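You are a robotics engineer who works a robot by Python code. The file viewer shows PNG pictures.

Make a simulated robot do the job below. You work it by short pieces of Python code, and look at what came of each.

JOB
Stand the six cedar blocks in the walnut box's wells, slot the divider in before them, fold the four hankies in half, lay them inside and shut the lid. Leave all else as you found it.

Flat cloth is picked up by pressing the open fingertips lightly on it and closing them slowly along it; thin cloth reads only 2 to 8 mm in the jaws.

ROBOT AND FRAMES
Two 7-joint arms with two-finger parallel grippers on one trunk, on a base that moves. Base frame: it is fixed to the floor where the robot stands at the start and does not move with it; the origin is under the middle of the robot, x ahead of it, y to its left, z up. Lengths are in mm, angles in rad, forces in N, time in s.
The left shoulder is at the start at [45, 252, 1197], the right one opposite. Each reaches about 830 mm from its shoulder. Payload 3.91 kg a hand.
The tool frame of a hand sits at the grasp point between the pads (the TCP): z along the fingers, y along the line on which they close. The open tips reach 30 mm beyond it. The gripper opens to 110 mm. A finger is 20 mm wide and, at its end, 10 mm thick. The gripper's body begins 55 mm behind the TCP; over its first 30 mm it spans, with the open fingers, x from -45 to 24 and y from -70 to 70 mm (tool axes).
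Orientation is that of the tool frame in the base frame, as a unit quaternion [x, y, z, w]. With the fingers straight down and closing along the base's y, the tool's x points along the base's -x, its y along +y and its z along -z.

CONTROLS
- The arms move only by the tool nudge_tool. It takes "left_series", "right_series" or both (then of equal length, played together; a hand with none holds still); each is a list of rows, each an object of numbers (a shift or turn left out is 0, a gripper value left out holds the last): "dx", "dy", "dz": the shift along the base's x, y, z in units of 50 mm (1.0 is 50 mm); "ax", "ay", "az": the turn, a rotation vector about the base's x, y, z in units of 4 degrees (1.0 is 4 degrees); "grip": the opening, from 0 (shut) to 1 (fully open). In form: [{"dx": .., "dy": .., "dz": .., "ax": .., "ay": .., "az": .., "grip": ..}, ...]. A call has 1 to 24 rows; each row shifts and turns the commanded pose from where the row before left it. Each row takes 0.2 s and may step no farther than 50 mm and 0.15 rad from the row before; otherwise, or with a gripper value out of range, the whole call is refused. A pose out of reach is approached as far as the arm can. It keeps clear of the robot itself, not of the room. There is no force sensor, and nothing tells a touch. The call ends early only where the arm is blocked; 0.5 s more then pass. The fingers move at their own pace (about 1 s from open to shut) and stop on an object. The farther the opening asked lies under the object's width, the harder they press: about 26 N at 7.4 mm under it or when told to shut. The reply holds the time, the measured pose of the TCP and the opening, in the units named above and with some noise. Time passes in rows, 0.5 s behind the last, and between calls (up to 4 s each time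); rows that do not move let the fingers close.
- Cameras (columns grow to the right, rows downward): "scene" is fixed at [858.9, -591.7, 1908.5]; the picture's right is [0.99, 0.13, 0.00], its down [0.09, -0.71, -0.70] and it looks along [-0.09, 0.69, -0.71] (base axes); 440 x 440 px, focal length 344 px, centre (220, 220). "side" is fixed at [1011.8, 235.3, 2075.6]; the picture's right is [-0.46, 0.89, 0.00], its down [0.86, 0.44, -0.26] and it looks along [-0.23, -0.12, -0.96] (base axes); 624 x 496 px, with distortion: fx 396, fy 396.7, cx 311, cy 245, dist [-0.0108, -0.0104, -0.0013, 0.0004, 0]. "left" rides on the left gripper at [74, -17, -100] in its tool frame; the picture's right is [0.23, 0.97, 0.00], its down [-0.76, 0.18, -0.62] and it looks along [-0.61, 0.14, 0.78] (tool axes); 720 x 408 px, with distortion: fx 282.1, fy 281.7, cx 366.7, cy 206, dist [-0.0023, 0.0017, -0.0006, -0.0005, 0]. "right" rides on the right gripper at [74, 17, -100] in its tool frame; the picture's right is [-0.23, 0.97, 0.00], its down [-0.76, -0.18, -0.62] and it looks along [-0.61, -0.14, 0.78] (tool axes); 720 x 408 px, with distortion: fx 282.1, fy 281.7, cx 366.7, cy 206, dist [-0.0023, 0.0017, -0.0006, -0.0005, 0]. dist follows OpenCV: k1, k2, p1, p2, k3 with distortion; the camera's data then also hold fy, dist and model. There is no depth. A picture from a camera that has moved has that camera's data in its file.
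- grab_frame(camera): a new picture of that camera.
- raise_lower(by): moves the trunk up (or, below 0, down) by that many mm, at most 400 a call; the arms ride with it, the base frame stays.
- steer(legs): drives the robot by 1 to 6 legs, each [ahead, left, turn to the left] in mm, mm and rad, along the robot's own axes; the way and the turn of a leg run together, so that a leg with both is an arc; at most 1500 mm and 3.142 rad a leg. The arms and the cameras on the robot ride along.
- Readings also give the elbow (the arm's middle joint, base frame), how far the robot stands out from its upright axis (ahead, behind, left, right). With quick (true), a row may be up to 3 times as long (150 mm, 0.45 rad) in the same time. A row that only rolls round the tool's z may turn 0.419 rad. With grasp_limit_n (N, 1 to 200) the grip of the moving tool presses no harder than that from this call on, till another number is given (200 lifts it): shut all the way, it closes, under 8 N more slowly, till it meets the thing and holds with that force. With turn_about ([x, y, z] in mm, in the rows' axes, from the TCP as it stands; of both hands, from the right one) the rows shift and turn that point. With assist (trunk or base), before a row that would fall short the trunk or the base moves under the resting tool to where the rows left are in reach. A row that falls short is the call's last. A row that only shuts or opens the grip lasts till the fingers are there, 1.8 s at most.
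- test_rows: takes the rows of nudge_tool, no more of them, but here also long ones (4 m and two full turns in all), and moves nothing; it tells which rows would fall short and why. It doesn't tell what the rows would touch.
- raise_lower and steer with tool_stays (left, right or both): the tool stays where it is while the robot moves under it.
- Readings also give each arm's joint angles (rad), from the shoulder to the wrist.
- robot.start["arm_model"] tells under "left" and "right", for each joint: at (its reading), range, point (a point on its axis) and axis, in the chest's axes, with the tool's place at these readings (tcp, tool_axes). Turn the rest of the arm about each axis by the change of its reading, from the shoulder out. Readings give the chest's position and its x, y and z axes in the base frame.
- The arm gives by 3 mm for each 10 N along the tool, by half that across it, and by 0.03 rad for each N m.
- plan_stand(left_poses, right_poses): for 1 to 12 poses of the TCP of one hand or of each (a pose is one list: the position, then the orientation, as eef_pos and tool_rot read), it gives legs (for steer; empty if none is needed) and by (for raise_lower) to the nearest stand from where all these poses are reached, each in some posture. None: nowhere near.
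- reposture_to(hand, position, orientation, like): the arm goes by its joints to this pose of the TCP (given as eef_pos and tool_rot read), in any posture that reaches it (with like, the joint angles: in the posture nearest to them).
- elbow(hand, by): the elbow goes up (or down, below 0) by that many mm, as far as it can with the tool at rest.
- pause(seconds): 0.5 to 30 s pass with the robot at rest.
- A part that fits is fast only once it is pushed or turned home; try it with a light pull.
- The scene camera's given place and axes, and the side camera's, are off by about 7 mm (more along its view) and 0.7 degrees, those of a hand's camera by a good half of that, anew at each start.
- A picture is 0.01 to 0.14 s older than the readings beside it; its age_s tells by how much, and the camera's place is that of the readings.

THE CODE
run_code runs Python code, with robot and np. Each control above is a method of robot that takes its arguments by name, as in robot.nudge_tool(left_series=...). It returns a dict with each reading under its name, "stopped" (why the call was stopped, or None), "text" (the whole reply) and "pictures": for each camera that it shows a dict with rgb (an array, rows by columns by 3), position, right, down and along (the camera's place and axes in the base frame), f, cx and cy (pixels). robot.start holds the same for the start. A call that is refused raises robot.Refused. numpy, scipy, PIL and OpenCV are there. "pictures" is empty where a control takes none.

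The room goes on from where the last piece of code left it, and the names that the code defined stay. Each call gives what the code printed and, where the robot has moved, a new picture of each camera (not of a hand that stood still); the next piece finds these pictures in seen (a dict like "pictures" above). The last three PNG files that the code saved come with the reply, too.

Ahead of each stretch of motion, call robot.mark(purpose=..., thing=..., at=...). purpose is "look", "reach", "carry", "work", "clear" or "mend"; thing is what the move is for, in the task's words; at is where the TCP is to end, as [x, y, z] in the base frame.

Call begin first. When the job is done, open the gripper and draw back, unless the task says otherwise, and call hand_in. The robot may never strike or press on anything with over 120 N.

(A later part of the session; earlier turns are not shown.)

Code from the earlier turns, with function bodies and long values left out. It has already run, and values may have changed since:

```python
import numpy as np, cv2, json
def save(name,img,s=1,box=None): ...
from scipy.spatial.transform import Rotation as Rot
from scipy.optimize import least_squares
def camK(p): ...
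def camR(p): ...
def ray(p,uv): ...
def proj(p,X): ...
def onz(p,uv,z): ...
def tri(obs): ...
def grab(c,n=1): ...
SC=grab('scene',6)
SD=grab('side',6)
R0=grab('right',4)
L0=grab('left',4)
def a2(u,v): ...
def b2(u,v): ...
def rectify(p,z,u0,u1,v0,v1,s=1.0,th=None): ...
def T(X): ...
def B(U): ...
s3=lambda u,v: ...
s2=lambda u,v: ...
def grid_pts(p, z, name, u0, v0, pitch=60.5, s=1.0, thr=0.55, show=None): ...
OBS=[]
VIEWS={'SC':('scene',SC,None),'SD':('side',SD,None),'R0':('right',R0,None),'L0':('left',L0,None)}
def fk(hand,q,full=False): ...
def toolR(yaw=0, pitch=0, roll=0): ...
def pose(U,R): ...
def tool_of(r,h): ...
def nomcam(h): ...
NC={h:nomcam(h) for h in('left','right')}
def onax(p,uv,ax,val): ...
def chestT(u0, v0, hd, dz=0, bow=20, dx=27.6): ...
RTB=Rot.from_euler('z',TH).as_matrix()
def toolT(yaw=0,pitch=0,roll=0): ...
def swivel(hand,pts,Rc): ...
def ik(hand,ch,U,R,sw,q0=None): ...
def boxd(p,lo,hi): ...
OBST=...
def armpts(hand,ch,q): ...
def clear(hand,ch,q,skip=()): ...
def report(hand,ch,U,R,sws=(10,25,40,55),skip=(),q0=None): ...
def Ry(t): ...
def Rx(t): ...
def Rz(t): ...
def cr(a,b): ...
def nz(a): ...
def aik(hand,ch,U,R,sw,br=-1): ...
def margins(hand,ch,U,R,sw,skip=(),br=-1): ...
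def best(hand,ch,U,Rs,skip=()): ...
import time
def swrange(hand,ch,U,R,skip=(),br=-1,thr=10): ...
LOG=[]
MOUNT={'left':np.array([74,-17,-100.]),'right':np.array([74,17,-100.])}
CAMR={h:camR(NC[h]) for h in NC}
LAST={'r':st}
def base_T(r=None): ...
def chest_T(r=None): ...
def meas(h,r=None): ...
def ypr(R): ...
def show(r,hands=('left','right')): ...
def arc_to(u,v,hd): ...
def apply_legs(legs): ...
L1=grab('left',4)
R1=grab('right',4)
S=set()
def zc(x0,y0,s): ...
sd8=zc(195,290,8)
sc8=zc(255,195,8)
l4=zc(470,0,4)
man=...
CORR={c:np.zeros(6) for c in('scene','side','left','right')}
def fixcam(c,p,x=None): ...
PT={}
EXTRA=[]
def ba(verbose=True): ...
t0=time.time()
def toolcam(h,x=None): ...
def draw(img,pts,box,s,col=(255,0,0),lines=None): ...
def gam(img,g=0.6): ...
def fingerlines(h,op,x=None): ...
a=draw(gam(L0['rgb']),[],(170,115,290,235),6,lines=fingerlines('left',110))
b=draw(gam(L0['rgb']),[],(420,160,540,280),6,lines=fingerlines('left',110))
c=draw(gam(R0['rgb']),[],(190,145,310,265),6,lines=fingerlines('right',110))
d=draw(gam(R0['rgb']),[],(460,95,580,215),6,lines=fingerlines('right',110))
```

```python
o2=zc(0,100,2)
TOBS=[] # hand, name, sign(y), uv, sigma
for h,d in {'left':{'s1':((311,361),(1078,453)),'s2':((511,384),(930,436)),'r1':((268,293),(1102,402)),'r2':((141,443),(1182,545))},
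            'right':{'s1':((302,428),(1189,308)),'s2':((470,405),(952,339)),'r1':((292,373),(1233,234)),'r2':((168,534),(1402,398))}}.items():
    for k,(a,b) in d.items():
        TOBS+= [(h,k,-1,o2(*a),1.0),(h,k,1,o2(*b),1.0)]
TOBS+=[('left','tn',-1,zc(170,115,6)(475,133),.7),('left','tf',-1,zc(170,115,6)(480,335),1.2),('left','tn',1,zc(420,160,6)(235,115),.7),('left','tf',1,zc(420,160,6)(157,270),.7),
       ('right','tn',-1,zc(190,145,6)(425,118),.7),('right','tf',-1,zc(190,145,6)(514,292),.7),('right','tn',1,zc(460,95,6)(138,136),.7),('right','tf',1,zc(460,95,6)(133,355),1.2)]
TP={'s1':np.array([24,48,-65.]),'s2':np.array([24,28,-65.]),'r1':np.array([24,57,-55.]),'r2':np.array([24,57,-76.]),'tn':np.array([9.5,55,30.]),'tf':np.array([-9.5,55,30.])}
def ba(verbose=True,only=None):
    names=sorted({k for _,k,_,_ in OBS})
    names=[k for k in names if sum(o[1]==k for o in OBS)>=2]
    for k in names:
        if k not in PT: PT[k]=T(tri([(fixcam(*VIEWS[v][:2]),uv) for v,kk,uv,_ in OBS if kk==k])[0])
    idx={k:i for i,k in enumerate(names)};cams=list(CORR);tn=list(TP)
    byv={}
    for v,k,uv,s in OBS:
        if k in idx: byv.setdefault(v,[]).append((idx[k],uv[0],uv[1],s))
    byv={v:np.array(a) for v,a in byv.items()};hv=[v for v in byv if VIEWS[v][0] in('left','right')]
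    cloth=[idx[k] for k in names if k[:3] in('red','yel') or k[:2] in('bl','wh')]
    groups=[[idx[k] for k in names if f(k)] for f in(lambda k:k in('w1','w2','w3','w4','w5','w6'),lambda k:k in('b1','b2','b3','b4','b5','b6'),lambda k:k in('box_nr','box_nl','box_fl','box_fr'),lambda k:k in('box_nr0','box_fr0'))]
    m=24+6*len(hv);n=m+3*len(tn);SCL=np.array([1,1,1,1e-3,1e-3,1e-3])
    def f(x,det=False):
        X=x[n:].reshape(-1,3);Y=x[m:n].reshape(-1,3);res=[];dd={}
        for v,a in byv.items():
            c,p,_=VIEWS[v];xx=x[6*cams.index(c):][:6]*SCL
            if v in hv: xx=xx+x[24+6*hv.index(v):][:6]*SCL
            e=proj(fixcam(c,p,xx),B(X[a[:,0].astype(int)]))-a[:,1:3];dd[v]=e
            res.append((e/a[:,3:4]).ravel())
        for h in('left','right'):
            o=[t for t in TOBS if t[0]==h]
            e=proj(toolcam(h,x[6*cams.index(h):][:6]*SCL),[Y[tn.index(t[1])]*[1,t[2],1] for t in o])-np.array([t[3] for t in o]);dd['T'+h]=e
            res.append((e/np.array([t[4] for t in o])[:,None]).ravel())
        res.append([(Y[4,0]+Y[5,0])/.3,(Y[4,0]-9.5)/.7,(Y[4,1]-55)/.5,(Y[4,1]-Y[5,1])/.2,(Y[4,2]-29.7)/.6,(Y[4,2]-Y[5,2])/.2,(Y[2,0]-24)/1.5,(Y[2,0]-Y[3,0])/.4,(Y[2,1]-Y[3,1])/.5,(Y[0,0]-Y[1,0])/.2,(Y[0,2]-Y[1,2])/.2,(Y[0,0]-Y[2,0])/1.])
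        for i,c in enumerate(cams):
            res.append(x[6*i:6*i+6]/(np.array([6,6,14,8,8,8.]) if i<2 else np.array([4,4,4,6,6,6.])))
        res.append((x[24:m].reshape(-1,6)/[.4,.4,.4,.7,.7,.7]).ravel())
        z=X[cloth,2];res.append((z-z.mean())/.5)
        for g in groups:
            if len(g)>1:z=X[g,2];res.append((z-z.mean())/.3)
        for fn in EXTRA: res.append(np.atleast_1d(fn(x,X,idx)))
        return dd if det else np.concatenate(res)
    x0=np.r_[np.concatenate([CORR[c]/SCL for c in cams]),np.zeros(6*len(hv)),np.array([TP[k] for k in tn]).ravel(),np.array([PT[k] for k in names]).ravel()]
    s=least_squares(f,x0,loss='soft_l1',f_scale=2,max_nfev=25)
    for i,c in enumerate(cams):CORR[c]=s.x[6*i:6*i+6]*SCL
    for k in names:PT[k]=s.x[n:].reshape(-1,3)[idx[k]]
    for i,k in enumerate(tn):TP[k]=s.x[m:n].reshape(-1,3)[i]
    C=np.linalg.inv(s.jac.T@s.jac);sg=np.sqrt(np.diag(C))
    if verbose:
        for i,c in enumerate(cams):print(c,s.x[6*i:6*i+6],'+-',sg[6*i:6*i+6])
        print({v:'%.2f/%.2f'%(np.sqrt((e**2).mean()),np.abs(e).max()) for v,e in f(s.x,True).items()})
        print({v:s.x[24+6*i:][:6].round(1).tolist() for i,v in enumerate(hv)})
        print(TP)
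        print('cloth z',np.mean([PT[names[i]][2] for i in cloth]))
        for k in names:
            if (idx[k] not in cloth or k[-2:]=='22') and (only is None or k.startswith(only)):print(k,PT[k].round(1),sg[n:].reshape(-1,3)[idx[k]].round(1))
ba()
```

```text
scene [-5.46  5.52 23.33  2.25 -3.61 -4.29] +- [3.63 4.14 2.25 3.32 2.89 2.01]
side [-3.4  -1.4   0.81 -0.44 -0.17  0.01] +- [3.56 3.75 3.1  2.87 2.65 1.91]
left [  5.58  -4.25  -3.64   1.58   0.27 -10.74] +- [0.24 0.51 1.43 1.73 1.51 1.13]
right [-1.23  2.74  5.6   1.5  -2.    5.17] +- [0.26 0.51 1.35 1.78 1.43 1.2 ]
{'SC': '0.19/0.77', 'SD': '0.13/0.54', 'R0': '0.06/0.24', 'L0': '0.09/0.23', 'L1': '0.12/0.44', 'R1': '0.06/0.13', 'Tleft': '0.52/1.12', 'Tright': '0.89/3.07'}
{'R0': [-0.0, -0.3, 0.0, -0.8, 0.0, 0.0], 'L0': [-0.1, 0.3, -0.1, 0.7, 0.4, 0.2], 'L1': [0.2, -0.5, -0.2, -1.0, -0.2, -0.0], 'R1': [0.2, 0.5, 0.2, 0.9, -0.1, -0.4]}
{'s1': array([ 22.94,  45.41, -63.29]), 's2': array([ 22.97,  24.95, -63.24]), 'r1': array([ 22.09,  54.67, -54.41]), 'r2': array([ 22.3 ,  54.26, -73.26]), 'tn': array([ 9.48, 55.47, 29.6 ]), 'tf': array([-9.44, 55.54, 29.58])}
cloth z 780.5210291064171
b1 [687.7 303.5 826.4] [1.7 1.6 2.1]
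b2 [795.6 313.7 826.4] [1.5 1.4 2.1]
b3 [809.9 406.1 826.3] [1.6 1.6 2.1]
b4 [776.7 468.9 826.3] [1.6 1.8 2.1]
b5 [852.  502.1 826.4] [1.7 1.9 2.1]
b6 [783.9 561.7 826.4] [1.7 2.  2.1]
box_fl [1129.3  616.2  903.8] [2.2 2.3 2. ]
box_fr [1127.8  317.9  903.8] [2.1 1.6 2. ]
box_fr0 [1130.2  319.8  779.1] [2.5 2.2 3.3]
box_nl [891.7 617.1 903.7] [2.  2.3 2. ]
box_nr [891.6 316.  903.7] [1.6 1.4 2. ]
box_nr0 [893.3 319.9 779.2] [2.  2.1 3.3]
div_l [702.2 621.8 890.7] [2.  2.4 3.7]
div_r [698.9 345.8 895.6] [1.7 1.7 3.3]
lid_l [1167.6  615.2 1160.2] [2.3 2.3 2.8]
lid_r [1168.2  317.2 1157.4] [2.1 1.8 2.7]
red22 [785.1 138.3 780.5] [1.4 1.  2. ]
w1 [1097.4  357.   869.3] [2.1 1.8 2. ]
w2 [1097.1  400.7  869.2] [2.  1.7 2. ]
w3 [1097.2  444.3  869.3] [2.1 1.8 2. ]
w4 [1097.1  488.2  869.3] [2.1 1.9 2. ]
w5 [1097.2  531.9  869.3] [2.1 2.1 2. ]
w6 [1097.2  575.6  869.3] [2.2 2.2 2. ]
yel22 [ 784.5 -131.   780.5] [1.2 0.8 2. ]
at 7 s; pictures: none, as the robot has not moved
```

```python
OBST.update({'div':([695,343,778],[706,624,897]),'box':([891,316,778],[1130,617,904])})
def boxpts(lo,hi,n=(3,5,3)):
    return np.array(np.meshgrid(*[np.linspace(a,b,k) for a,b,k in zip(lo,hi,n)])).reshape(3,-1).T
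def handpts(h,op):
    s=-1 if h=='left' else 1
    return {'rail':boxpts([-24,-56,-105],[24,56,-54],(4,9,3)),'motor':boxpts([-45,-15,-100],[-24,15,-54]),'cam':boxpts([64,s*17-15,-124],[96,s*17+15,-90]),'stalk':boxpts([24,s*10-6,-135],[70,s*10+6,-112]),
     'fing':np.vstack([boxpts([-10,k*op/2,3],[10,k*(op/2+10),30],(3,2,3)) for k in(1,-1)]+[boxpts([-10,k*op/2,-55],[10,k*(op/2+15),3],(3,2,4)) for k in(1,-1)])}
def handclear(h,U,R,op,others=(),obst=('div','box','ward')):
    o={}
    for n,p in handpts(h,op).items():
        X=p@R.T+U
        for k in obst:o[n+'-'+k]=boxd(X,*OBST[k]).min()
        for b in others:
            c=PT[b];o[n+'-'+b]=np.hypot(np.maximum(np.hypot(X[:,0]-c[0],X[:,1]-c[1])-14.5,0),np.maximum(X[:,2]-c[2],0)).min()
    k=min(o,key=o.get);return round(float(o[k]),1),k
BL=['b1','b2','b3','b4','b5','b6'];PITCH=12
def grasp_pose(b,yaw,pitch=PITCH,depth=9):
    R=toolT(yaw,pitch);return PT[b]-[0,0,depth]-R@[0,0,21],R
OKY={}
for b in BL:
    row=[]
    for y in range(-135,136,15):
        U,R=grasp_pose(b,y);c=handclear('left',U,R,46,[x for x in BL if x!=b]);row.append((y,int(c[0])))
    print(b,row);OKY[b]=[y for y,c in row if c>=9]
SW=np.arange(30,105,10);res=[]
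for u0 in (400,430,460,490,520,550):
    for v0 in (-70,-40,-10,20,50):
        if np.hypot(u0-664,v0+242)<295:continue
        for hd in (-50,-40,-30,-20,-10):
            ch=chestT(u0,v0,hd);ms={}
            for k,U,Rs in [('w1',[1092,357,915],[toolT(y,12) for y in(0,15)]),('w6',[1092,576,915],[toolT(y,12) for y in(0,15)])]:
                ms[k]=best('left',ch,U,Rs)
            if min(m[0] for m in ms.values())<15: continue
            for k in('b1','b2','b4','b6'):
                ys=OKY[k][::2];m=max((best('left',ch,grasp_pose(k,y)[0],[toolT(y,PITCH)]),y) for y in ys);ms[k]=(m[0][0],m[1],m[0][2],m[0][3])
            ms['hi']=best('left',ch,[850,480,975],[toolT(y,12) for y in(0,40)])
            res.append((min(m[0] for k,m in ms.items() if k!='b1'),u0,v0,hd,ms))
res.sort(key=lambda x:-x[0])
for r in res[:12]:print(int(r[0]),r[1:4],{k:(int(m[0]),m[1],int(m[2]),m[3]) for k,m in r[4].items()})
```

```text
b1 [(-135, 0), (-120, 0), (-105, 1), (-90, 0), (-75, 0), (-60, 0), (-45, 0), (-30, 0), (-15, 0), (0, 0), (15, 6), (30, 12), (45, 9), (60, 10), (75, 12), (90, 11), (105, 8), (120, 11), (135, 7)]
b2 [(-135, 14), (-120, 25), (-105, 30), (-90, 33), (-75, 26), (-60, 9), (-45, 9), (-30, 9), (-15, 13), (0, 33), (15, 35), (30, 27), (45, 28), (60, 36), (75, 38), (90, 39), (105, 36), (120, 28), (135, 25)]
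b3 [(-135, 1), (-120, 12), (-105, 16), (-90, 25), (-75, 25), (-60, 19), (-45, 8), (-30, 8), (-15, 8), (0, 9), (15, 8), (30, 9), (45, 21), (60, 23), (75, 25), (90, 25), (105, 16), (120, 1), (135, 1)]
b4 [(-135, 21), (-120, 18), (-105, 14), (-90, 14), (-75, 6), (-60, 2), (-45, 3), (-30, 8), (-15, 15), (0, 16), (15, 14), (30, 8), (45, 3), (60, 2), (75, 6), (90, 14), (105, 14), (120, 18), (135, 9)]
b5 [(-135, 0), (-120, 0), (-105, 0), (-90, 0), (-75, 0), (-60, 0), (-45, 0), (-30, 4), (-15, 7), (0, 10), (15, 7), (30, 4), (45, 0), (60, 0), (75, 0), (90, 0), (105, 0), (120, 0), (135, 0)]
b6 [(-135, 32), (-120, 25), (-105, 21), (-90, 21), (-75, 13), (-60, 9), (-45, 10), (-30, 12), (-15, 15), (0, 15), (15, 12), (30, 9), (45, 9), (60, 9), (75, 13), (90, 21), (105, 21), (120, 21), (135, 2)]
56 (460, -10, -50) {'w1': (87, 0, 70, 'wall'), 'w6': (74, 1, 30, 'reach'), 'b1': (-26, 90, 100, 'j4'), 'b2': (56, -105, 80, 'j4'), 'b4': (64, -105, 80, 'div'), 'b6': (64, 105, 80, 'div'), 'hi': (69, 1, 70, 'j1')}
51 (430, 20, -50) {'w1': (87, 0, 70, 'wall'), 'w6': (77, 1, 30, 'reach'), 'b1': (-35, 30, 100, 'torso'), 'b2': (51, -135, 80, 'j4'), 'b4': (63, 105, 80, 'div'), 'b6': (51, 75, 70, 'handle'), 'hi': (68, 1, 70, 'handle')}
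45 (460, -10, -40) {'w1': (87, 0, 70, 'wall'), 'w6': (86, 1, 50, 'wall'), 'b1': (-33, 30, 100, 'j4'), 'b2': (45, -135, 80, 'j4'), 'b4': (71, 15, 80, 'div'), 'b6': (49, 75, 70, 'handle'), 'hi': (66, 1, 70, 'handle')}
45 (430, -10, -50) {'w1': (87, 0, 70, 'wall'), 'w6': (45, 1, 30, 'reach'), 'b1': (-22, 60, 100, 'j4'), 'b2': (60, -105, 80, 'div'), 'b4': (64, 105, 80, 'div'), 'b6': (56, 105, 80, 'handle'), 'hi': (69, 1, 70, 'j1')}
44 (400, 20, -50) {'w1': (87, 0, 70, 'wall'), 'w6': (46, 1, 30, 'reach'), 'b1': (-29, 30, 90, 'j4'), 'b2': (60, -105, 80, 'div'), 'b4': (66, 15, 80, 'handle'), 'b6': (44, 105, 70, 'handle'), 'hi': (59, 0, 60, 'handle')}
42 (430, -10, -40) {'w1': (87, 0, 70, 'wall'), 'w6': (58, 1, 30, 'reach'), 'b1': (-33, 30, 80, 'j4'), 'b2': (58, -135, 80, 'handle'), 'b4': (65, 15, 80, 'handle'), 'b6': (42, 105, 70, 'handle'), 'hi': (57, 0, 60, 'handle')}
38 (400, 50, -50) {'w1': (87, 0, 70, 'wall'), 'w6': (76, 1, 30, 'reach'), 'b1': (-43, 30, 80, 'j4'), 'b2': (45, -105, 80, 'handle'), 'b4': (60, 105, 80, 'handle'), 'b6': (38, 75, 60, 'div'), 'hi': (45, 0, 60, 'handle')}
38 (460, -10, -30) {'w1': (87, 0, 70, 'wall'), 'w6': (86, 1, 50, 'wall'), 'b1': (-47, 30, 70, 'j4'), 'b2': (43, -135, 70, 'div'), 'b4': (60, 15, 70, 'div'), 'b6': (38, 75, 60, 'div'), 'hi': (39, 0, 60, 'handle')}
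38 (430, 20, -40) {'w1': (87, 0, 80, 'wall'), 'w6': (86, 1, 50, 'wall'), 'b1': (-46, 30, 80, 'j4'), 'b2': (43, -135, 70, 'div'), 'b4': (60, 15, 70, 'div'), 'b6': (38, 75, 60, 'div'), 'hi': (41, 0, 60, 'handle')}
38 (460, 20, -50) {'w1': (87, 0, 70, 'wall'), 'w6': (87, 0, 50, 'wall'), 'b1': (-41, 90, 100, 'j4'), 'b2': (38, -135, 70, 'j4'), 'b4': (61, -135, 80, 'handle'), 'b6': (51, 75, 70, 'div'), 'hi': (71, 1, 70, 'j1')}
35 (430, 50, -50) {'w1': (87, 0, 70, 'wall'), 'w6': (87, 0, 50, 'wall'), 'b1': (-44, 30, 100, 'j4'), 'b2': (35, -135, 70, 'j4'), 'b4': (63, 105, 80, 'div'), 'b6': (40, 45, 60, 'handle'), 'hi': (53, 0, 60, 'handle')}
32 (400, 20, -40) {'w1': (87, 0, 70, 'wall'), 'w6': (55, 1, 30, 'reach'), 'b1': (-38, 90, 40, 'j4'), 'b2': (45, -75, 70, 'j4'), 'b4': (56, 15, 70, 'handle'), 'b6': (34, 105, 60, 'handle'), 'hi': (32, 0, 60, 'handle')}
at 7 s; pictures: none, as the robot has not moved
```

```python
robot.mark(purpose='reach',thing='cedar block',at=[690.6,-199.4,1328.5])
r=robot.raise_lower(by=60);show(r);print(r['trunk travel left (down, up)'])
ch=chest_T()
for y in(30,45,60,75,90,120):
    U,R=grasp_pose('b1',y);print(y,swrange('left',ch,U,R,thr=5),swrange('left',ch,U+[0,0,70],R,thr=5))
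    r=robot.plan_stand(left_poses=[pose(U,RTB@R),pose(U+[0,0,60],RTB@R)]);print('  ',r['legs'],r['by'])
```

```text
t 8.4 stopped None base [428.  -53.8 -18.5] chest [ 408.6  -46.9 1262. ] bow 6.9 out [401.0, 280.0, 489.0, 457.0]
  left [ 721.4   -1.1 1326.3] ypr [-18.4  -0.1  -0.1] open 109.8 q [ 2.02  0.58 -1.05  2.05 -0.94  2.01 -1.45] sw 80 elbow [ 813.  256. 1372.] {}
  right [ 719.5 -272.3 1288.6] ypr [-18.4  -0.5  -0. ] open 110.3 q [ 1.91  0.49 -1.14  1.85 -1.2   2.01 -1.65] sw 79 elbow [ 587. -514. 1340.] {}
[-514.0, 0.0]
30 ((20, 110), (30, 'j4')) (None, (-14, 'j4'))
   [[-75.0, 0.0, 0.0]] 0.0
45 ((15, 105), (31, 'j4')) (None, (-13, 'j4'))
   [[-75.0, 0.0, 0.0]] 0.0
60 ((15, 100), (33, 'j4')) (None, (-11, 'j4'))
   [[-75.0, 0.0, 0.0]] 0.0
75 ((10, 95), (38, 'j4')) (None, (-6, 'j4'))
   [] 0.0
90 ((10, 95), (43, 'j4')) (None, (0, 'j4'))
   [] 0.0
120 ((35, 80), (56, 'j4')) ((65, 80), (15, 'j4'))
   [] 0.0
at 8 s; pictures: scene, right, left, side
```

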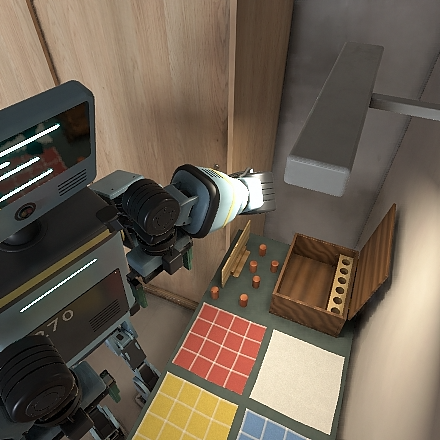

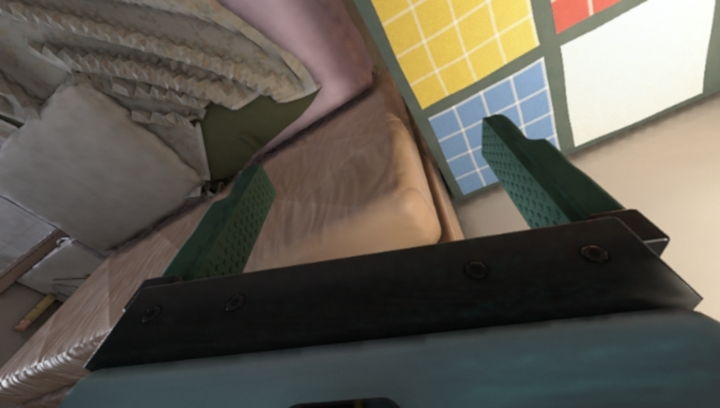

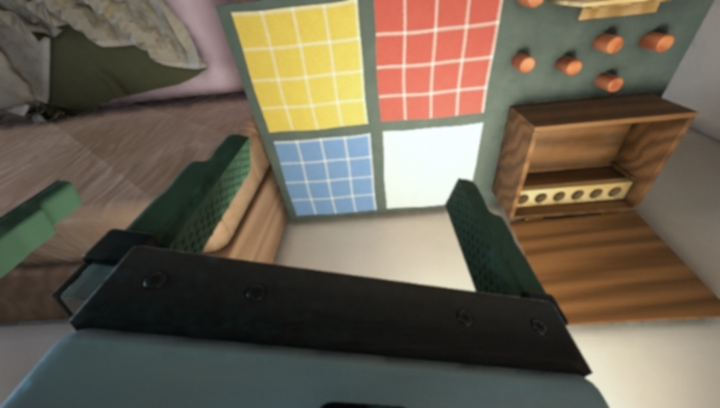

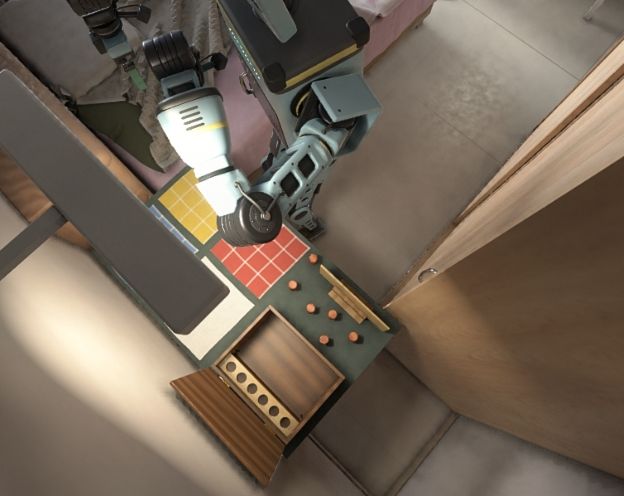

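```python
res=[]
for u0 in (460,490,520,550):
    for v0 in (-40,-10,20,50):
        if np.hypot(u0-664,v0+242)<292:continue
        for hd in (-50,-40,-30,-20,-10):
            ch=chestT(u0,v0,hd,58.3,6.9,-20.6);ms={}
            for k,U,Rs in [('w1',[1092,357,915],[toolT(y,12) for y in(0,15)]),('w6',[1092,576,915],[toolT(y,12) for y in(0,15)]),('slot',[1068,467,920],[toolT(90,0)])]:
                ms[k]=best('left',ch,U,Rs,('div',))
            if min(m[0] for m in ms.values())<15: continue
            for k,ys in(('b2',(0,15,60)),('b4',(0,)),('b6',(0,90))):
                m=max((best('left',ch,grasp_pose(k,y)[0],[toolT(y,PITCH)]),y) for y in ys);ms[k]=(m[0][0],m[1],m[0][2],m[0][3])
            ms['hi']=best('left',ch,[850,480,975],[toolT(y,12) for y in(0,)])
            ms['div']=best('left',ch,[700,484,905],[toolT(90,0)]);ms['divhi']=best('left',ch,[760,484,1040],[toolT(90,0)])
            res.append((min(m[0] for k,m in ms.items() if k!='b1'),u0,v0,hd,ms))
res.sort(key=lambda x:-x[0])
for r in res[:10]:print(int(r[0]),r[1:4],{k:(int(m[0]),m[1],int(m[2]),m[3]) for k,m in r[4].items()})
ch=chest_T();q0=np.array(LAST['r']['left_joint angles'])
Upre=np.array([775,270,935.]);Rpre=toolT(75,12)
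q1,o=margins('left',ch,Upre,Rpre,60);print(q1,o)
for a in np.linspace(0,1,11):
    q=q0+(q1-q0)*a;p,R=fk('left',q);X=ch[1]@p+ch[0];d=X-meas('left')[0];n=nz(Upre-meas('left')[0])
    print(X.round(0),'off %.0f'%np.linalg.norm(d-n*(d@n)),{k:int(v) for k,v in clear('left',ch,q).items() if v<80})
```

```text
15 (490, 20, -40) {'w1': (87, 0, 60, 'wall'), 'w6': (87, 0, 30, 'wall'), 'slot': (71, 0, 60, 'wall'), 'b2': (16, 0, 60, 'j4'), 'b4': (54, 0, 70, 'torso'), 'b6': (46, 90, 60, 'handle'), 'hi': (45, 0, 60, 'handle'), 'div': (39, 0, 70, 'torso'), 'divhi': (15, 0, 70, 'j1')}
14 (460, 50, -50) {'w1': (87, 0, 70, 'wall'), 'w6': (87, 0, 30, 'wall'), 'slot': (71, 0, 60, 'wall'), 'b2': (16, 0, 70, 'j4'), 'b4': (35, 0, 80, 'torso'), 'b6': (47, 90, 60, 'handle'), 'hi': (46, 0, 60, 'handle'), 'div': (17, 0, 80, 'torso'), 'divhi': (14, 0, 70, 'j1')}
14 (460, -10, -40) {'w1': (87, 0, 50, 'wall'), 'w6': (62, 1, 30, 'reach'), 'slot': (71, 0, 60, 'wall'), 'b2': (37, 0, 60, 'j4'), 'b4': (62, 0, 70, 'handle'), 'b6': (49, 90, 60, 'handle'), 'hi': (50, 0, 60, 'handle'), 'div': (55, 0, 60, 'j6'), 'divhi': (14, 0, 70, 'j1')}
12 (460, 20, -50) {'w1': (87, 0, 60, 'wall'), 'w6': (86, 1, 30, 'wall'), 'slot': (72, 0, 60, 'wall'), 'b2': (27, 0, 70, 'j4'), 'b4': (42, 0, 80, 'torso'), 'b6': (51, 90, 60, 'div'), 'hi': (59, 0, 60, 'handle'), 'div': (25, 0, 80, 'j1'), 'divhi': (12, 0, 70, 'j1')}
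10 (460, -10, -50) {'w1': (87, 0, 60, 'wall'), 'w6': (63, 1, 30, 'reach'), 'slot': (71, 0, 60, 'wall'), 'b2': (40, 0, 80, 'j4'), 'b4': (46, 0, 80, 'j1'), 'b6': (57, 90, 70, 'handle'), 'hi': (70, 0, 60, 'j1'), 'div': (25, 0, 70, 'torso'), 'divhi': (10, 0, 70, 'j1')}
10 (460, 20, -40) {'w1': (87, 0, 60, 'wall'), 'w6': (86, 1, 30, 'wall'), 'slot': (71, 0, 60, 'wall'), 'b2': (27, 60, 40, 'j4'), 'b4': (54, 0, 60, 'torso'), 'b6': (40, 90, 50, 'div'), 'hi': (43, 0, 50, 'j6'), 'div': (49, 0, 60, 'torso'), 'divhi': (10, 0, 70, 'handle')}
8 (520, 20, -40) {'w1': (87, 0, 60, 'wall'), 'w6': (87, 0, 40, 'wall'), 'slot': (71, 0, 70, 'wall'), 'b2': (8, 0, 70, 'j4'), 'b4': (46, 0, 80, 'j1'), 'b6': (50, 90, 60, 'div'), 'hi': (48, 0, 60, 'j4'), 'div': (25, 0, 80, 'j1'), 'divhi': (15, 0, 70, 'j1')}
5 (520, 20, -30) {'w1': (87, 0, 60, 'wall'), 'w6': (87, 0, 40, 'wall'), 'slot': (71, 0, 60, 'wall'), 'b2': (12, 60, 30, 'j4'), 'b4': (58, 0, 60, 'torso'), 'b6': (38, 90, 50, 'div'), 'hi': (38, 0, 50, 'j6'), 'div': (38, 0, 60, 'j4'), 'divhi': (5, 0, 70, 'handle')}
5 (490, 50, -40) {'w1': (87, 0, 60, 'wall'), 'w6': (87, 0, 40, 'wall'), 'slot': (71, 0, 60, 'wall'), 'b2': (9, 60, 40, 'j4'), 'b4': (47, 0, 70, 'torso'), 'b6': (38, 90, 50, 'div'), 'hi': (37, 0, 50, 'j6'), 'div': (29, 0, 70, 'torso'), 'divhi': (5, 0, 70, 'handle')}
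4 (490, 20, -50) {'w1': (87, 0, 60, 'wall'), 'w6': (87, 0, 40, 'wall'), 'slot': (71, 0, 60, 'wall'), 'b2': (18, 0, 80, 'torso'), 'b4': (19, 0, 80, 'torso'), 'b6': (55, 90, 70, 'handle'), 'hi': (68, 0, 60, 'handle'), 'div': (4, 0, 80, 'torso'), 'divhi': (14, 0, 70, 'j1')}
[-0.21  0.88  0.14  2.37  0.74 -1.97  2.11] {'ward': 92.21457322129606, 'handle': 54.50973976528323, 'div': 111.83891293594681, 'box': 200.42405489414165, 'table': 214.69955761592854, 'wall': 375.2241860037893, 'lamp': 474.8055377987679, 'torso': 191.33678265325648, 'j6': 9.475586155196169, 'reach': 515.4848148337007}
[ 721.   -1. 1326.] off 0 {}
[ 669.  -45. 1320.] off 63 {}
[ 645.  -71. 1360.] off 79 {}
[ 673.  -79. 1415.] off 38 {}
[ 752.  -71. 1444.] off 46 {}
[ 855.  -45. 1419.] off 145 {}
[ 944.   -4. 1336.] off 222 {}
[ 986.   52. 1212.] off 250 {'div': 73}
[ 965.  120. 1081.] off 215 {'div': 75}
[886. 195. 980.] off 125 {'handle': 77}
[775. 270. 935.] off 0 {'handle': 54}
at 8 s; pictures: none, as the robot has not moved
```

```python
U0=meas('left')[0];out=[]
for U in([800,150,1000],[820,150,1050],[850,150,1000],[850,200,1000],[800,200,980],[880,200,1020],[820,100,1050],[780,120,1000]):
  for yaw,pit in((40,12),(40,25),(60,25),(20,35),(50,35)):
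    for sw in(50,65,80):
        q1,o=margins('left',ch,U,toolT(yaw,pit),sw)
        if q1 is None or min(o.values())<15:continue
        offs=[]
        for a in np.linspace(0,1,15):
            p,R=fk('left',q0+(q1-q0)*a);d=ch[1]@p+ch[0]-U0;n=nz(np.array(U)-U0);offs.append(np.linalg.norm(d-n*np.clip(d@n,0,np.linalg.norm(np.array(U)-U0))))
        out.append((max(offs),U,yaw,pit,sw,q1.round(2),int(min(o.values())),min(o,key=o.get)))
out.sort(key=lambda x:x[0])
for o in out[:14]:print(o)
```

```text
(np.float64(193.76388997813837), [880, 200, 1020], 20, 35, 80, array([ 0.61,  1.25, -0.72,  2.42,  0.62, -1.7 ,  1.62]), 24, 'j4')
(np.float64(195.8311115591529), [800, 150, 1000], 40, 12, 80, array([ 0.95,  1.17, -1.04,  2.43,  1.09, -1.78,  2.17]), 20, 'j4')
(np.float64(196.53602344389935), [820, 150, 1050], 40, 12, 80, array([ 1.16,  1.18, -1.07,  2.39,  1.26, -1.83,  2.14]), 29, 'j4')
(np.float64(202.7261755710519), [820, 100, 1050], 40, 12, 80, array([ 1.32,  1.02, -1.24,  2.34,  1.28, -1.85,  2.27]), 39, 'j6')
(np.float64(203.06939378083408), [800, 200, 980], 40, 12, 80, array([ 0.42,  1.26, -0.56,  2.43,  1.  , -1.73,  1.98]), 19, 'j4')
(np.float64(204.9431793604103), [880, 200, 1020], 20, 35, 65, array([ 0.32,  1.04, -0.34,  2.42,  0.51, -1.84,  1.4 ]), 24, 'j4')
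(np.float64(212.2024005105425), [850, 200, 1000], 40, 25, 80, array([ 0.77,  1.21, -0.88,  2.37,  0.84, -1.83,  1.99]), 35, 'j4')
(np.float64(215.27936094614765), [850, 150, 1000], 40, 25, 80, array([ 1.06,  1.08, -1.18,  2.33,  0.88, -1.89,  2.14]), 30, 'j6')
(np.float64(215.96608769439047), [880, 200, 1020], 20, 35, 50, array([ 0.23,  0.82, -0.15,  2.42,  0.36, -1.94,  1.16]), 16, 'j6')
(np.float64(216.05442490925907), [800, 200, 980], 40, 12, 65, array([ 0.19,  1.04, -0.24,  2.43,  0.89, -1.93,  1.83]), 19, 'j6')
(np.float64(220.31571256901375), [850, 150, 1000], 40, 12, 80, array([ 1.03,  1.14, -1.07,  2.26,  1.11, -1.74,  2.04]), 62, 'j4')
(np.float64(222.63757738629042), [850, 200, 1000], 40, 12, 80, array([ 0.71,  1.25, -0.74,  2.28,  1.09, -1.72,  1.89]), 57, 'j4')
(np.float64(222.89052194774723), [880, 200, 1020], 40, 25, 80, array([ 0.92,  1.21, -0.94,  2.29,  0.9 , -1.83,  1.93]), 44, 'j6')
(np.float64(234.740215656566), [880, 200, 1020], 40, 12, 80, array([ 0.9 ,  1.24, -0.86,  2.19,  1.16, -1.73,  1.84]), 70, 'j6')
at 8 s; pictures: none, as the robot has not moved
```

```python
def mark(purpose,thing,U): robot.mark(purpose=purpose,thing=thing,at=[round(float(x),1) for x in B(U)])
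def repost(h,U,R,like):
    p=pose(U,RTB@R)
    return robot.reposture_to(hand=h,position=p[:3],orientation=p[3:],like=[float(x) for x in like])
U=np.array([800,150,1000.]);R=toolT(40,12);q1,o=margins('left',ch,U,R,80)
mark('reach','cedar block',U)
try:
    r=repost('left',U,R,q1);show(r);print(r['text'][-300:])
except robot.Refused as e: print('refused',e)
```

```text
t 14.5 stopped None base [428.  -53.9 -18.5] chest [ 407.6  -46.6 1262.4] bow 7.1 out [398.0, 280.0, 618.0, 457.0]
  left [ 799.9  151.  1000.2] ypr [39.9 12.  -0.1] open 109.8 q [ 0.93  1.17 -1.02  2.44  1.09 -1.78  2.16] sw 80 elbow [ 715.  428. 1166.] {}
  right [ 717.3 -269.9 1292.4] ypr [-18.4  -0.1  -0. ] open 110.3 q [ 1.92  0.49 -1.14  1.86 -1.19  2.01 -1.65] sw 79 elbow [ 584. -513. 1340.] {}
.646]
right_elbow: [420.2, -654.1, 1339.5]
trunk travel left (down, up): [-514.0, 0.0]
robot x, y, heading: [396.6, -169.8, -0.602]
stands out: [398.0, 280.0, 618.0, 457.0]
chest position: [379.0, -157.2, 1262.4]
chest axes: [[0.8187, -0.5607, -0.1239], [0.565, 0.8251, 0.0], [0.1022, -0.07, 0.9923]]
at 14 s; pictures: scene, right, left, side
```

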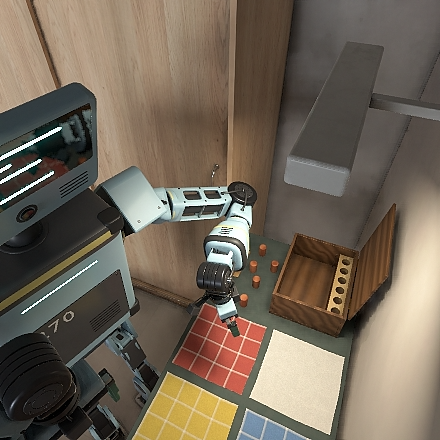

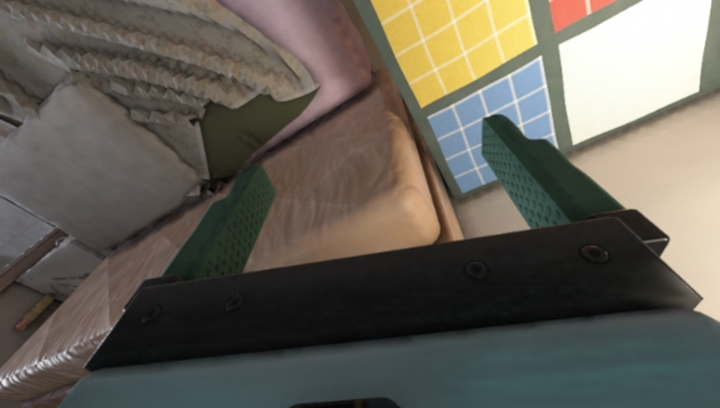

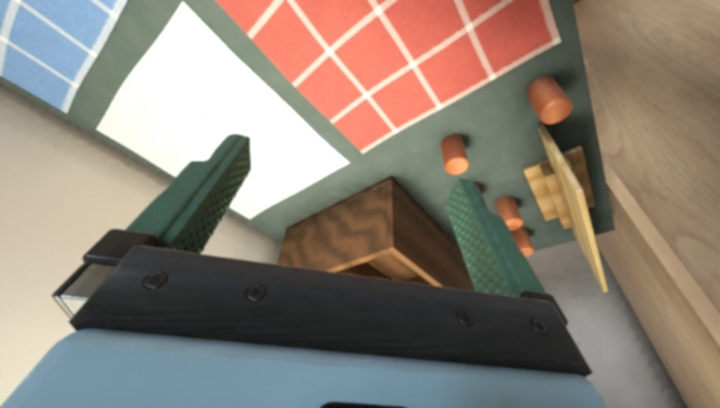

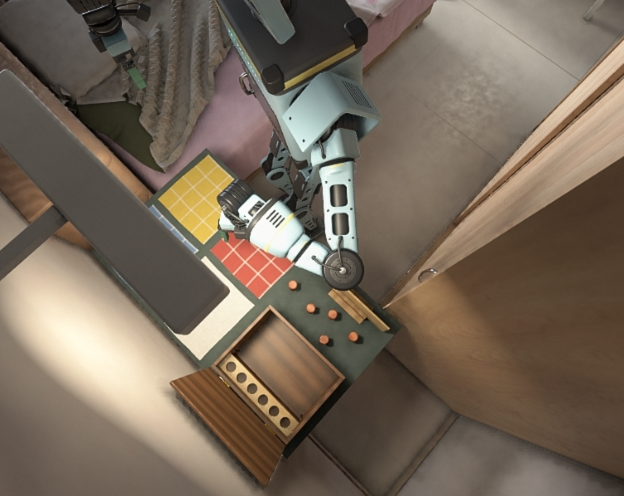

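```python
L2=grab('left',3);VIEWS['L2']=('left',L2,None)
def addgrid(vn,which=(('red',662,19),('yel',662,-250),('bl',929,-250))):
    c,p,_=VIEWS[vn];pf=fixcam(c,p);n=0
    for nm,u0,v0 in which:
        o=grid_pts(pf,780.5,nm,u0,v0,thr=.85)
        for k,(uv,w,sc) in o.items():
            if k in PT and np.abs(w-PT[k][:2]).max()<5 and 8<uv[0]<712 and 8<uv[1]<400: OBS.append((vn,k,uv,0.3));n+=1
    return n
print(addgrid('L2'))
def circ(c,r,n=48,a0=0,a1=2*np.pi):
    a=np.linspace(a0,a1,n);return np.stack([c[0]+r*np.cos(a),c[1]+r*np.sin(a),np.full(n,c[2])],1)
def pT(p,U):return proj(p,B(U))
BR,BH=14.0,47.
def cyl_lines(p,c,r=None,h=None):
    r=r or BR;h=h or BH
    o=T(p['position']);d=o[:2]-c[:2];a=np.arctan2(d[1],d[0]);b=np.arccos(min(1,r/np.linalg.norm(d)))
    bot=circ(c-[0,0,h],r,20,a-b,a+b)
    return [pT(p,circ(c,r)),pT(p,np.vstack([bot[0]+[0,0,h],bot,bot[-1]+[0,0,h]]))]
pf=fixcam('left',L2)
ls=sum([cyl_lines(pf,PT[b]) for b in BL],[])
ls.append(pT(pf,[PT[k] for k in('box_nl','box_nr','box_nr0','box_fr0','box_fr','box_nr')]))
ls.append(pT(pf,[PT['div_r']*[1,1,0]+[0,0,783],PT['div_r'],PT['div_l']]))
save('a.png',draw(L2['rgb'],[],(370,50,630,310),5,(0,255,255),ls))
save('b.png',draw(L2['rgb'],[],(370,50,630,310),5))
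```

```text
4
at 14 s; pictures: a.png, b.png
```

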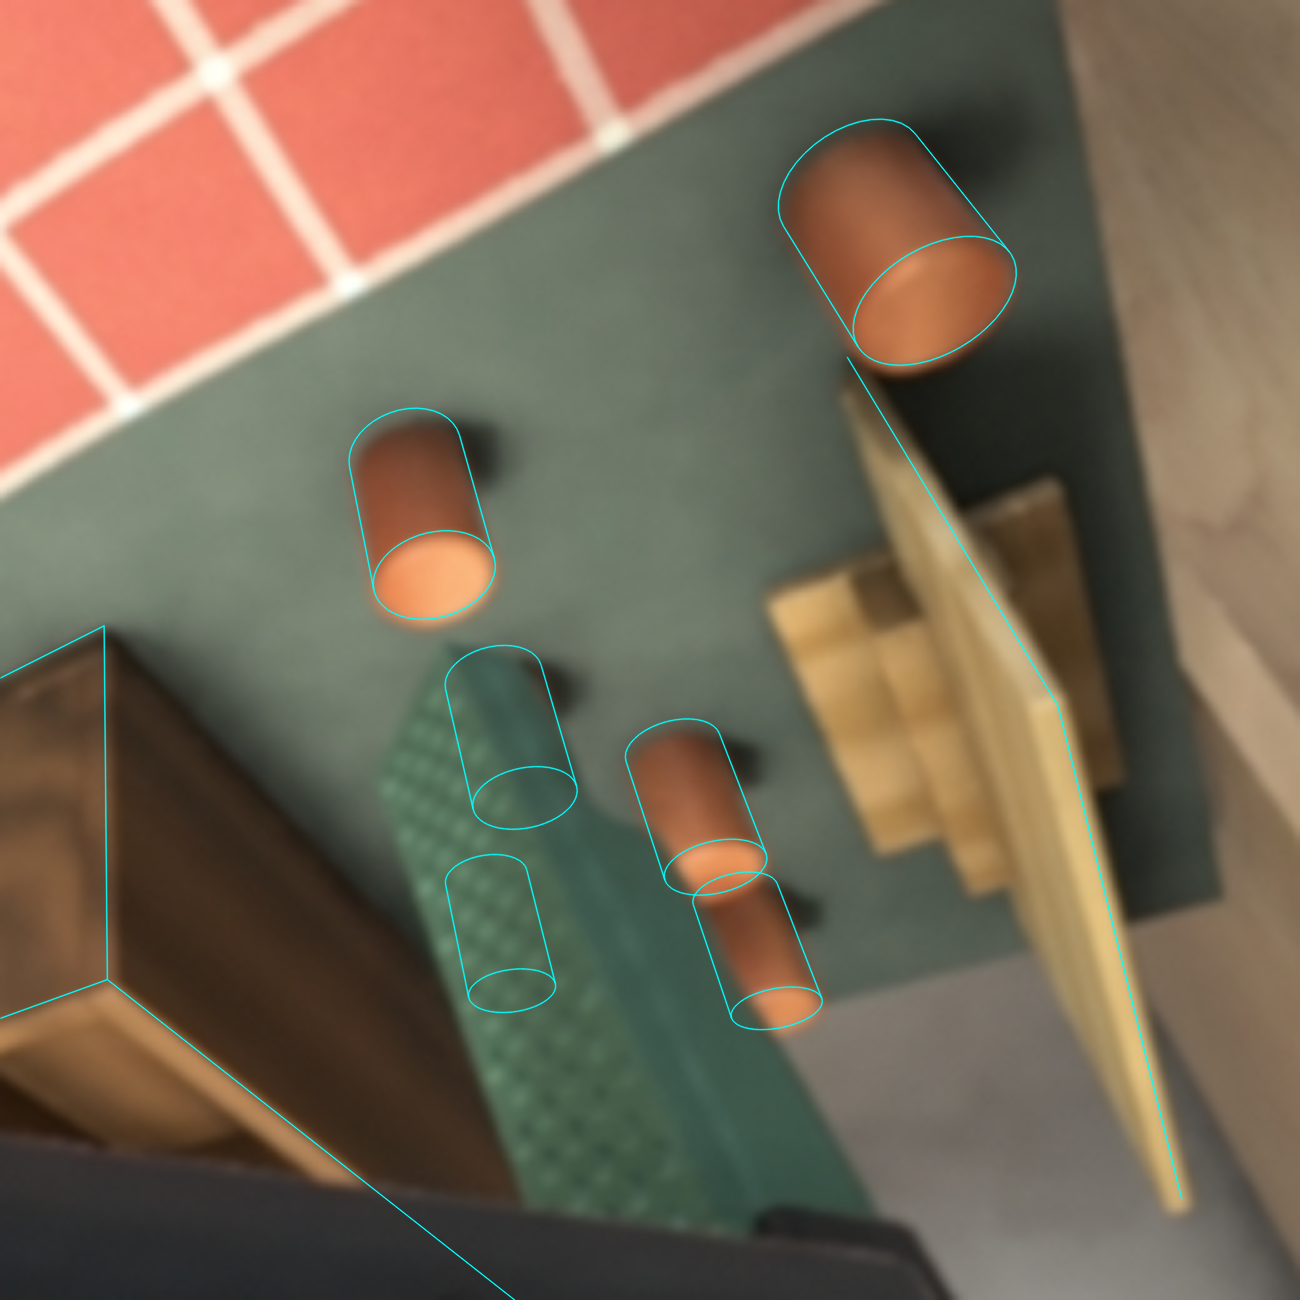

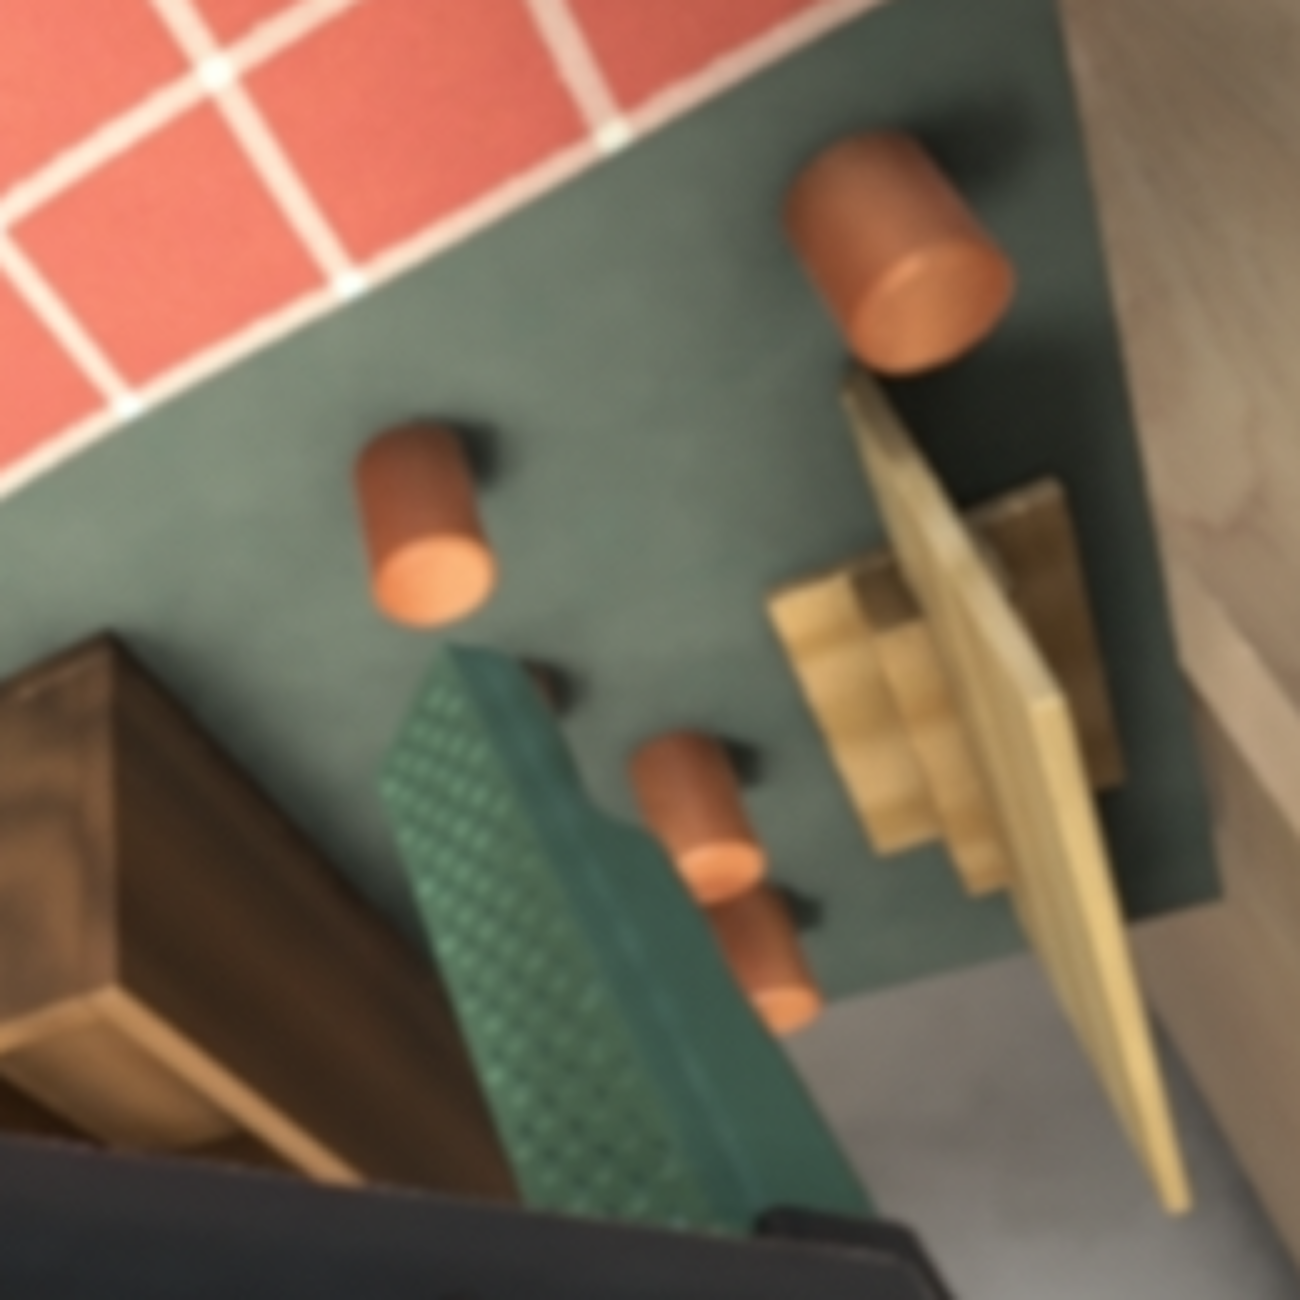

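```python
z5=zc(370,50,5)
for k,uv in dict(b1=(934,311),b2=(434,582),b4=(717,872),box_nr=(114,985),box_nr0=(109,630),div_r=(1045,703),div_l=(1178,1212)).items():OBS.append(('L2',k,z5(*uv),.35))
OBS.append(('L2','wh_nl',np.array([351.3,163.0]),.7))
ba()
from scipy.spatial.transform import Slerp
def campose(h,p):
    # tool pose (table frame) from the hand camera's own data
    Rt=camR(p).T@CAMR[h];t=np.array(p['position'])-Rt@MOUNT[h];return T(t),RTB.T@Rt
print(campose('left',L2)[0],ypr(campose('left',L2)[1]),meas('left')[0],ypr(meas('left')[1]))
print(campose('left',L1)[0],T(LOG[0]['left_eef_pos']))
GRIP={'left':110.,'right':110.}
def plan_path(starts,wps,blend=40,ease=(True,True)):
    # starts: {hand:(U,R,open)}; wps: list of ({hand:(U,R,open)}, mm per row); returns {hand:[(U,R,open)...]}
    hs=list(starts);K=[dict(starts)];sp=[]
    for w,s in wps:
        K.append({h:tuple(K[-1][h][i] if (h not in w or w[h][i] is None) else (np.array(w[h][i],float) if i<2 else w[h][i]) for i in range(3)) for h in hs});sp.append(s)
    n=len(sp);L=[max(max(np.linalg.norm(K[i+1][h][0]-K[i][h][0]) for h in hs),1e-6) for i in range(n)]
    def at(i,a):
        return {h:(K[i][h][0]*(1-a)+K[i+1][h][0]*a,Rot.from_rotvec(Rot.from_matrix(K[i+1][h][1]@K[i][h][1].T).as_rotvec()*a).as_matrix()@K[i][h][1],K[i][h][2]*(1-a)+K[i+1][h][2]*a) for h in hs}
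    def mix(p,q,a):return {h:(p[h][0]*(1-a)+q[h][0]*a,Rot.from_rotvec(Rot.from_matrix(q[h][1]@p[h][1].T).as_rotvec()*a).as_matrix()@p[h][1],p[h][2]*(1-a)+q[h][2]*a) for h in hs}
    bl=blend if hasattr(blend,'__len__') else [blend]*n
    D=[];V=[]
    for i in range(n):
        a0=0 if i==0 else min(.5,bl[i-1]/L[i]);a1=1 if i==n-1 else 1-min(.5,bl[i]/L[i])
        for a in np.linspace(a0,a1,24):D.append(at(i,a));V.append(sp[i])
        if i<n-1:
            p=at(i,a1);c=K[i+1];q=at(i+1,min(.5,bl[i]/L[i+1]))
            for a in np.linspace(0,1,14)[1:-1]:D.append(mix(mix(p,c,a),mix(c,q,a),a));V.append(sp[i]*(1-a)+sp[i+1]*a)
    t=[0]
    for p,q,v in zip(D[:-1],D[1:],V[1:]):
        t.append(t[-1]+1e-6+max(max(np.linalg.norm(q[h][0]-p[h][0])/v,Rot.from_matrix(q[h][1]@p[h][1].T).magnitude()/min(.135,max(v,12)*.0036),abs(q[h][2]-p[h][2])/25) for h in hs))
    t=np.array(t);N=int(np.ceil(t[-1]+.5*sum(ease)-1e-6));N=max(N,1)
    w=np.ones(N)
    if N>2:
        if ease[0]:w[0]=.5
        if ease[1]:w[-1]=.5
    ts=np.cumsum(w)/w.sum()*t[-1];out={h:[] for h in hs}
    for x in ts:
        j=min(np.searchsorted(t,x),len(t)-1);j=max(j,1);m=mix(D[j-1],D[j],min(1,(x-t[j-1])/(t[j]-t[j-1])))
        for h in hs:out[h].append(m[h])
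    return out
def to_rows(start,seq):
    rows=[];p=start
    for q in seq:
        d=B(q[0]-p[0])/50;a=RTB@Rot.from_matrix(q[1]@p[1].T).as_rotvec()/np.radians(4)
        row=dict(zip(('dx','dy','dz','ax','ay','az'),[round(float(x),5) for x in np.r_[d,a]]))
        if abs(q[2]-p[2])>1e-6:row['grip']=round(float(np.clip(q[2]/110,0,1)),4)
        rows.append(row);p=q
    return rows
CUR={}
def sync(h,r=None):
    r=r or LAST['r']
    U,R=campose(h,r['pictures'][h]) if h in r.get('pictures',{}) else meas(h,r)
    CUR[h]=(U,R,GRIP[h])
for h in('left','right'):sync(h)
def go(wps,blend=40,ease=(True,True),dry=False,test=False,quiet=False,**kw):
    hs=sorted({h for w,s in wps for h in w});starts={h:CUR[h] for h in hs}
    seq=plan_path(starts,wps,blend,ease);rows={h:to_rows(starts[h],seq[h]) for h in hs};N=len(rows[hs[0]])
    if dry:return seq
    if test:
        print(N,'rows:',robot.test_rows(**{h+'_series':rows[h][:24] for h in hs})['text']);return seq
    nc=int(np.ceil(N/24));sz=int(np.ceil(N/nc))
    for i in range(0,N,sz):
        r=robot.nudge_tool(**{h+'_series':rows[h][i:i+sz] for h in hs},**kw)
        for h in hs:GRIP[h]=seq[h][min(i+sz,N)-1][2]
        LAST['r']=r
        if r['stopped']:break
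    for h in hs:sync(h,r)
    if not quiet or r['stopped']:
        show(r,hs)
        for h in hs:print('   err',h,(CUR[h][0]-seq[h][-1][0]).round(2),np.degrees(Rot.from_matrix(CUR[h][1]@seq[h][-1][1].T).as_rotvec()).round(2),'rows',N)
    if r['stopped']: raise RuntimeError(r['stopped'])
    return r
def mv(h,*pts,**kw):
    return go([({h:(U,R,g)},s) for U,R,g,s in pts],**kw)
Ug,Rg=grasp_pose('b1',75)
seq=mv('left',([750,275,890],toolT(68,12),60,35),(Ug+[8,0,34],Rg,46,20),test=True)
for U,R,g in seq['left']:print(U.round(0),ypr(R).round(0),round(g),handclear('left',U,R,g,BL),swrange('left',chest_T(),U,R,thr=3))
```

```text
scene [-6.43  4.83 21.4   0.71 -3.82 -2.78] +- [3.6  3.92 1.92 3.12 2.73 1.87]
side [-1.41 -0.79 -2.59 -1.    0.    1.2 ] +- [3.35 3.61 2.5  2.77 2.54 1.65]
left [  5.45  -4.02  -5.89   1.76  -1.59 -10.18] +- [0.22 0.48 1.18 1.36 1.21 0.98]
right [-1.4   3.08  3.49  1.74 -3.43  5.76] +- [0.25 0.48 1.12 1.41 1.28 1.03]
{'SC': '0.20/0.64', 'SD': '0.15/0.50', 'R0': '0.06/0.24', 'L0': '0.10/0.25', 'L1': '0.14/0.72', 'R1': '0.07/0.15', 'L2': '0.21/0.83', 'Tleft': '0.51/1.14', 'Tright': '0.87/3.21'}
{'R0': [0.0, -0.4, 0.0, -1.0, -0.1, 0.1], 'L0': [-0.0, 0.3, -0.1, 0.9, 0.2, 0.3], 'L1': [0.3, -0.4, -0.1, -0.8, -0.3, -0.0], 'R1': [0.2, 0.6, 0.3, 1.1, -0.1, -0.5], 'L2': [-0.1, -0.2, -0.3, -0.3, 0.1, -0.1]}
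{'s1': array([ 23.27,  46.1 , -64.65]), 's2': array([ 23.3 ,  25.32, -64.6 ]), 'r1': array([ 22.4 ,  55.5 , -55.63]), 'r2': array([ 22.6 ,  55.1 , -74.76]), 'tn': array([ 9.63, 56.23, 29.54]), 'tf': array([-9.57, 56.32, 29.52])}
cloth z 781.7382938334349
b1 [686.2 304.7 827.4] [0.7 1.2 1.6]
b2 [794.8 315.1 827.4] [0.8 1.1 1.6]
b3 [808.9 408.1 827.4] [0.9 1.3 1.6]
b4 [775.3 471.  827.4] [0.8 1.5 1.6]
b5 [850.9 504.5 827.5] [1.  1.6 1.6]
b6 [782.6 564.1 827.5] [1.  1.7 1.6]
box_fl [1128.6  619.   905.4] [1.5 1.9 1.6]
box_fr [1127.4  319.9  905.4] [1.4 1.4 1.6]
box_fr0 [1130.1  322.3  779.8] [1.8 1.8 2.6]
box_nl [890.6 619.4 905.3] [1.3 1.9 1.6]
box_nr [890.4 317.9 905.2] [1.  1.2 1.5]
box_nr0 [892.1 321.9 779.9] [1.3 1.8 2.6]
div_l [702.1 623.1 895.2] [1.  2.  1.7]
div_r [698.3 347.5 893.9] [0.7 1.5 1.6]
lid_l [1167.   617.9 1162.1] [1.7 2.  2.5]
lid_r [1168.1  319.4 1158.6] [1.6 1.5 2.5]
red22 [784.4 139.6 781.7] [0.8 0.8 1.7]
w1 [1096.9  359.1  870.9] [1.4 1.6 1.7]
w2 [1096.6  402.9  870.9] [1.3 1.5 1.7]
w3 [1096.6  446.6  870.9] [1.4 1.5 1.7]
w4 [1096.5  490.6  870.9] [1.4 1.6 1.7]
w5 [1096.5  534.4  870.9] [1.4 1.7 1.7]
w6 [1096.4  578.2  870.9] [1.4 1.8 1.7]
yel22 [ 784.1 -130.1  781.7] [0.8 0.6 1.8]
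[ 801.38  149.67 1000.76] [39.83 12.05  0.04] [ 799.86  151.02 1000.2 ] [39.91 11.95 -0.07]
[ 721.33   -2.15 1269.44] [ 718.81   -1.32 1268.5 ]
10 rows: every row is in reach
[795. 162. 990.] [42. 12. -0.] 106 (152.1, 'fing-div') ((65, 110), (18, 'j4'))
[786. 184. 970.] [47. 12. -0.] 97 (126.4, 'fing-div') ((65, 110), (16, 'j4'))
[777. 207. 951.] [53. 12. -0.] 88 (102.1, 'fing-div') ((60, 110), (17, 'j4'))
[768. 229. 931.] [58. 12. -0.] 79 (79.9, 'fing-div') ((55, 110), (21, 'j4'))
[759. 251. 911.] [63. 12. -0.] 70 (60.7, 'fing-div') ((50, 110), (27, 'j4'))
[747. 269. 896.] [67. 12. -0.] 62 (40.4, 'fing-b1') ((45, 110), (30, 'j4'))
[732. 282. 886.] [70. 12. -0.] 56 (26.7, 'fing-b1') ((35, 110), (29, 'j4'))
[717. 290. 880.] [72. 12.  0.] 52 (21.1, 'fing-b1') ((0, 110), (25, 'j4'))
[701. 297. 875.] [74. 12. -0.] 48 (16.5, 'fing-b1') ((5, 110), (21, 'j4'))
[693. 300. 873.] [75. 12.  0.] 46 (14.2, 'fing-b1') ((5, 95), (19, 'j4'))
at 14 s; pictures: scene, side
```

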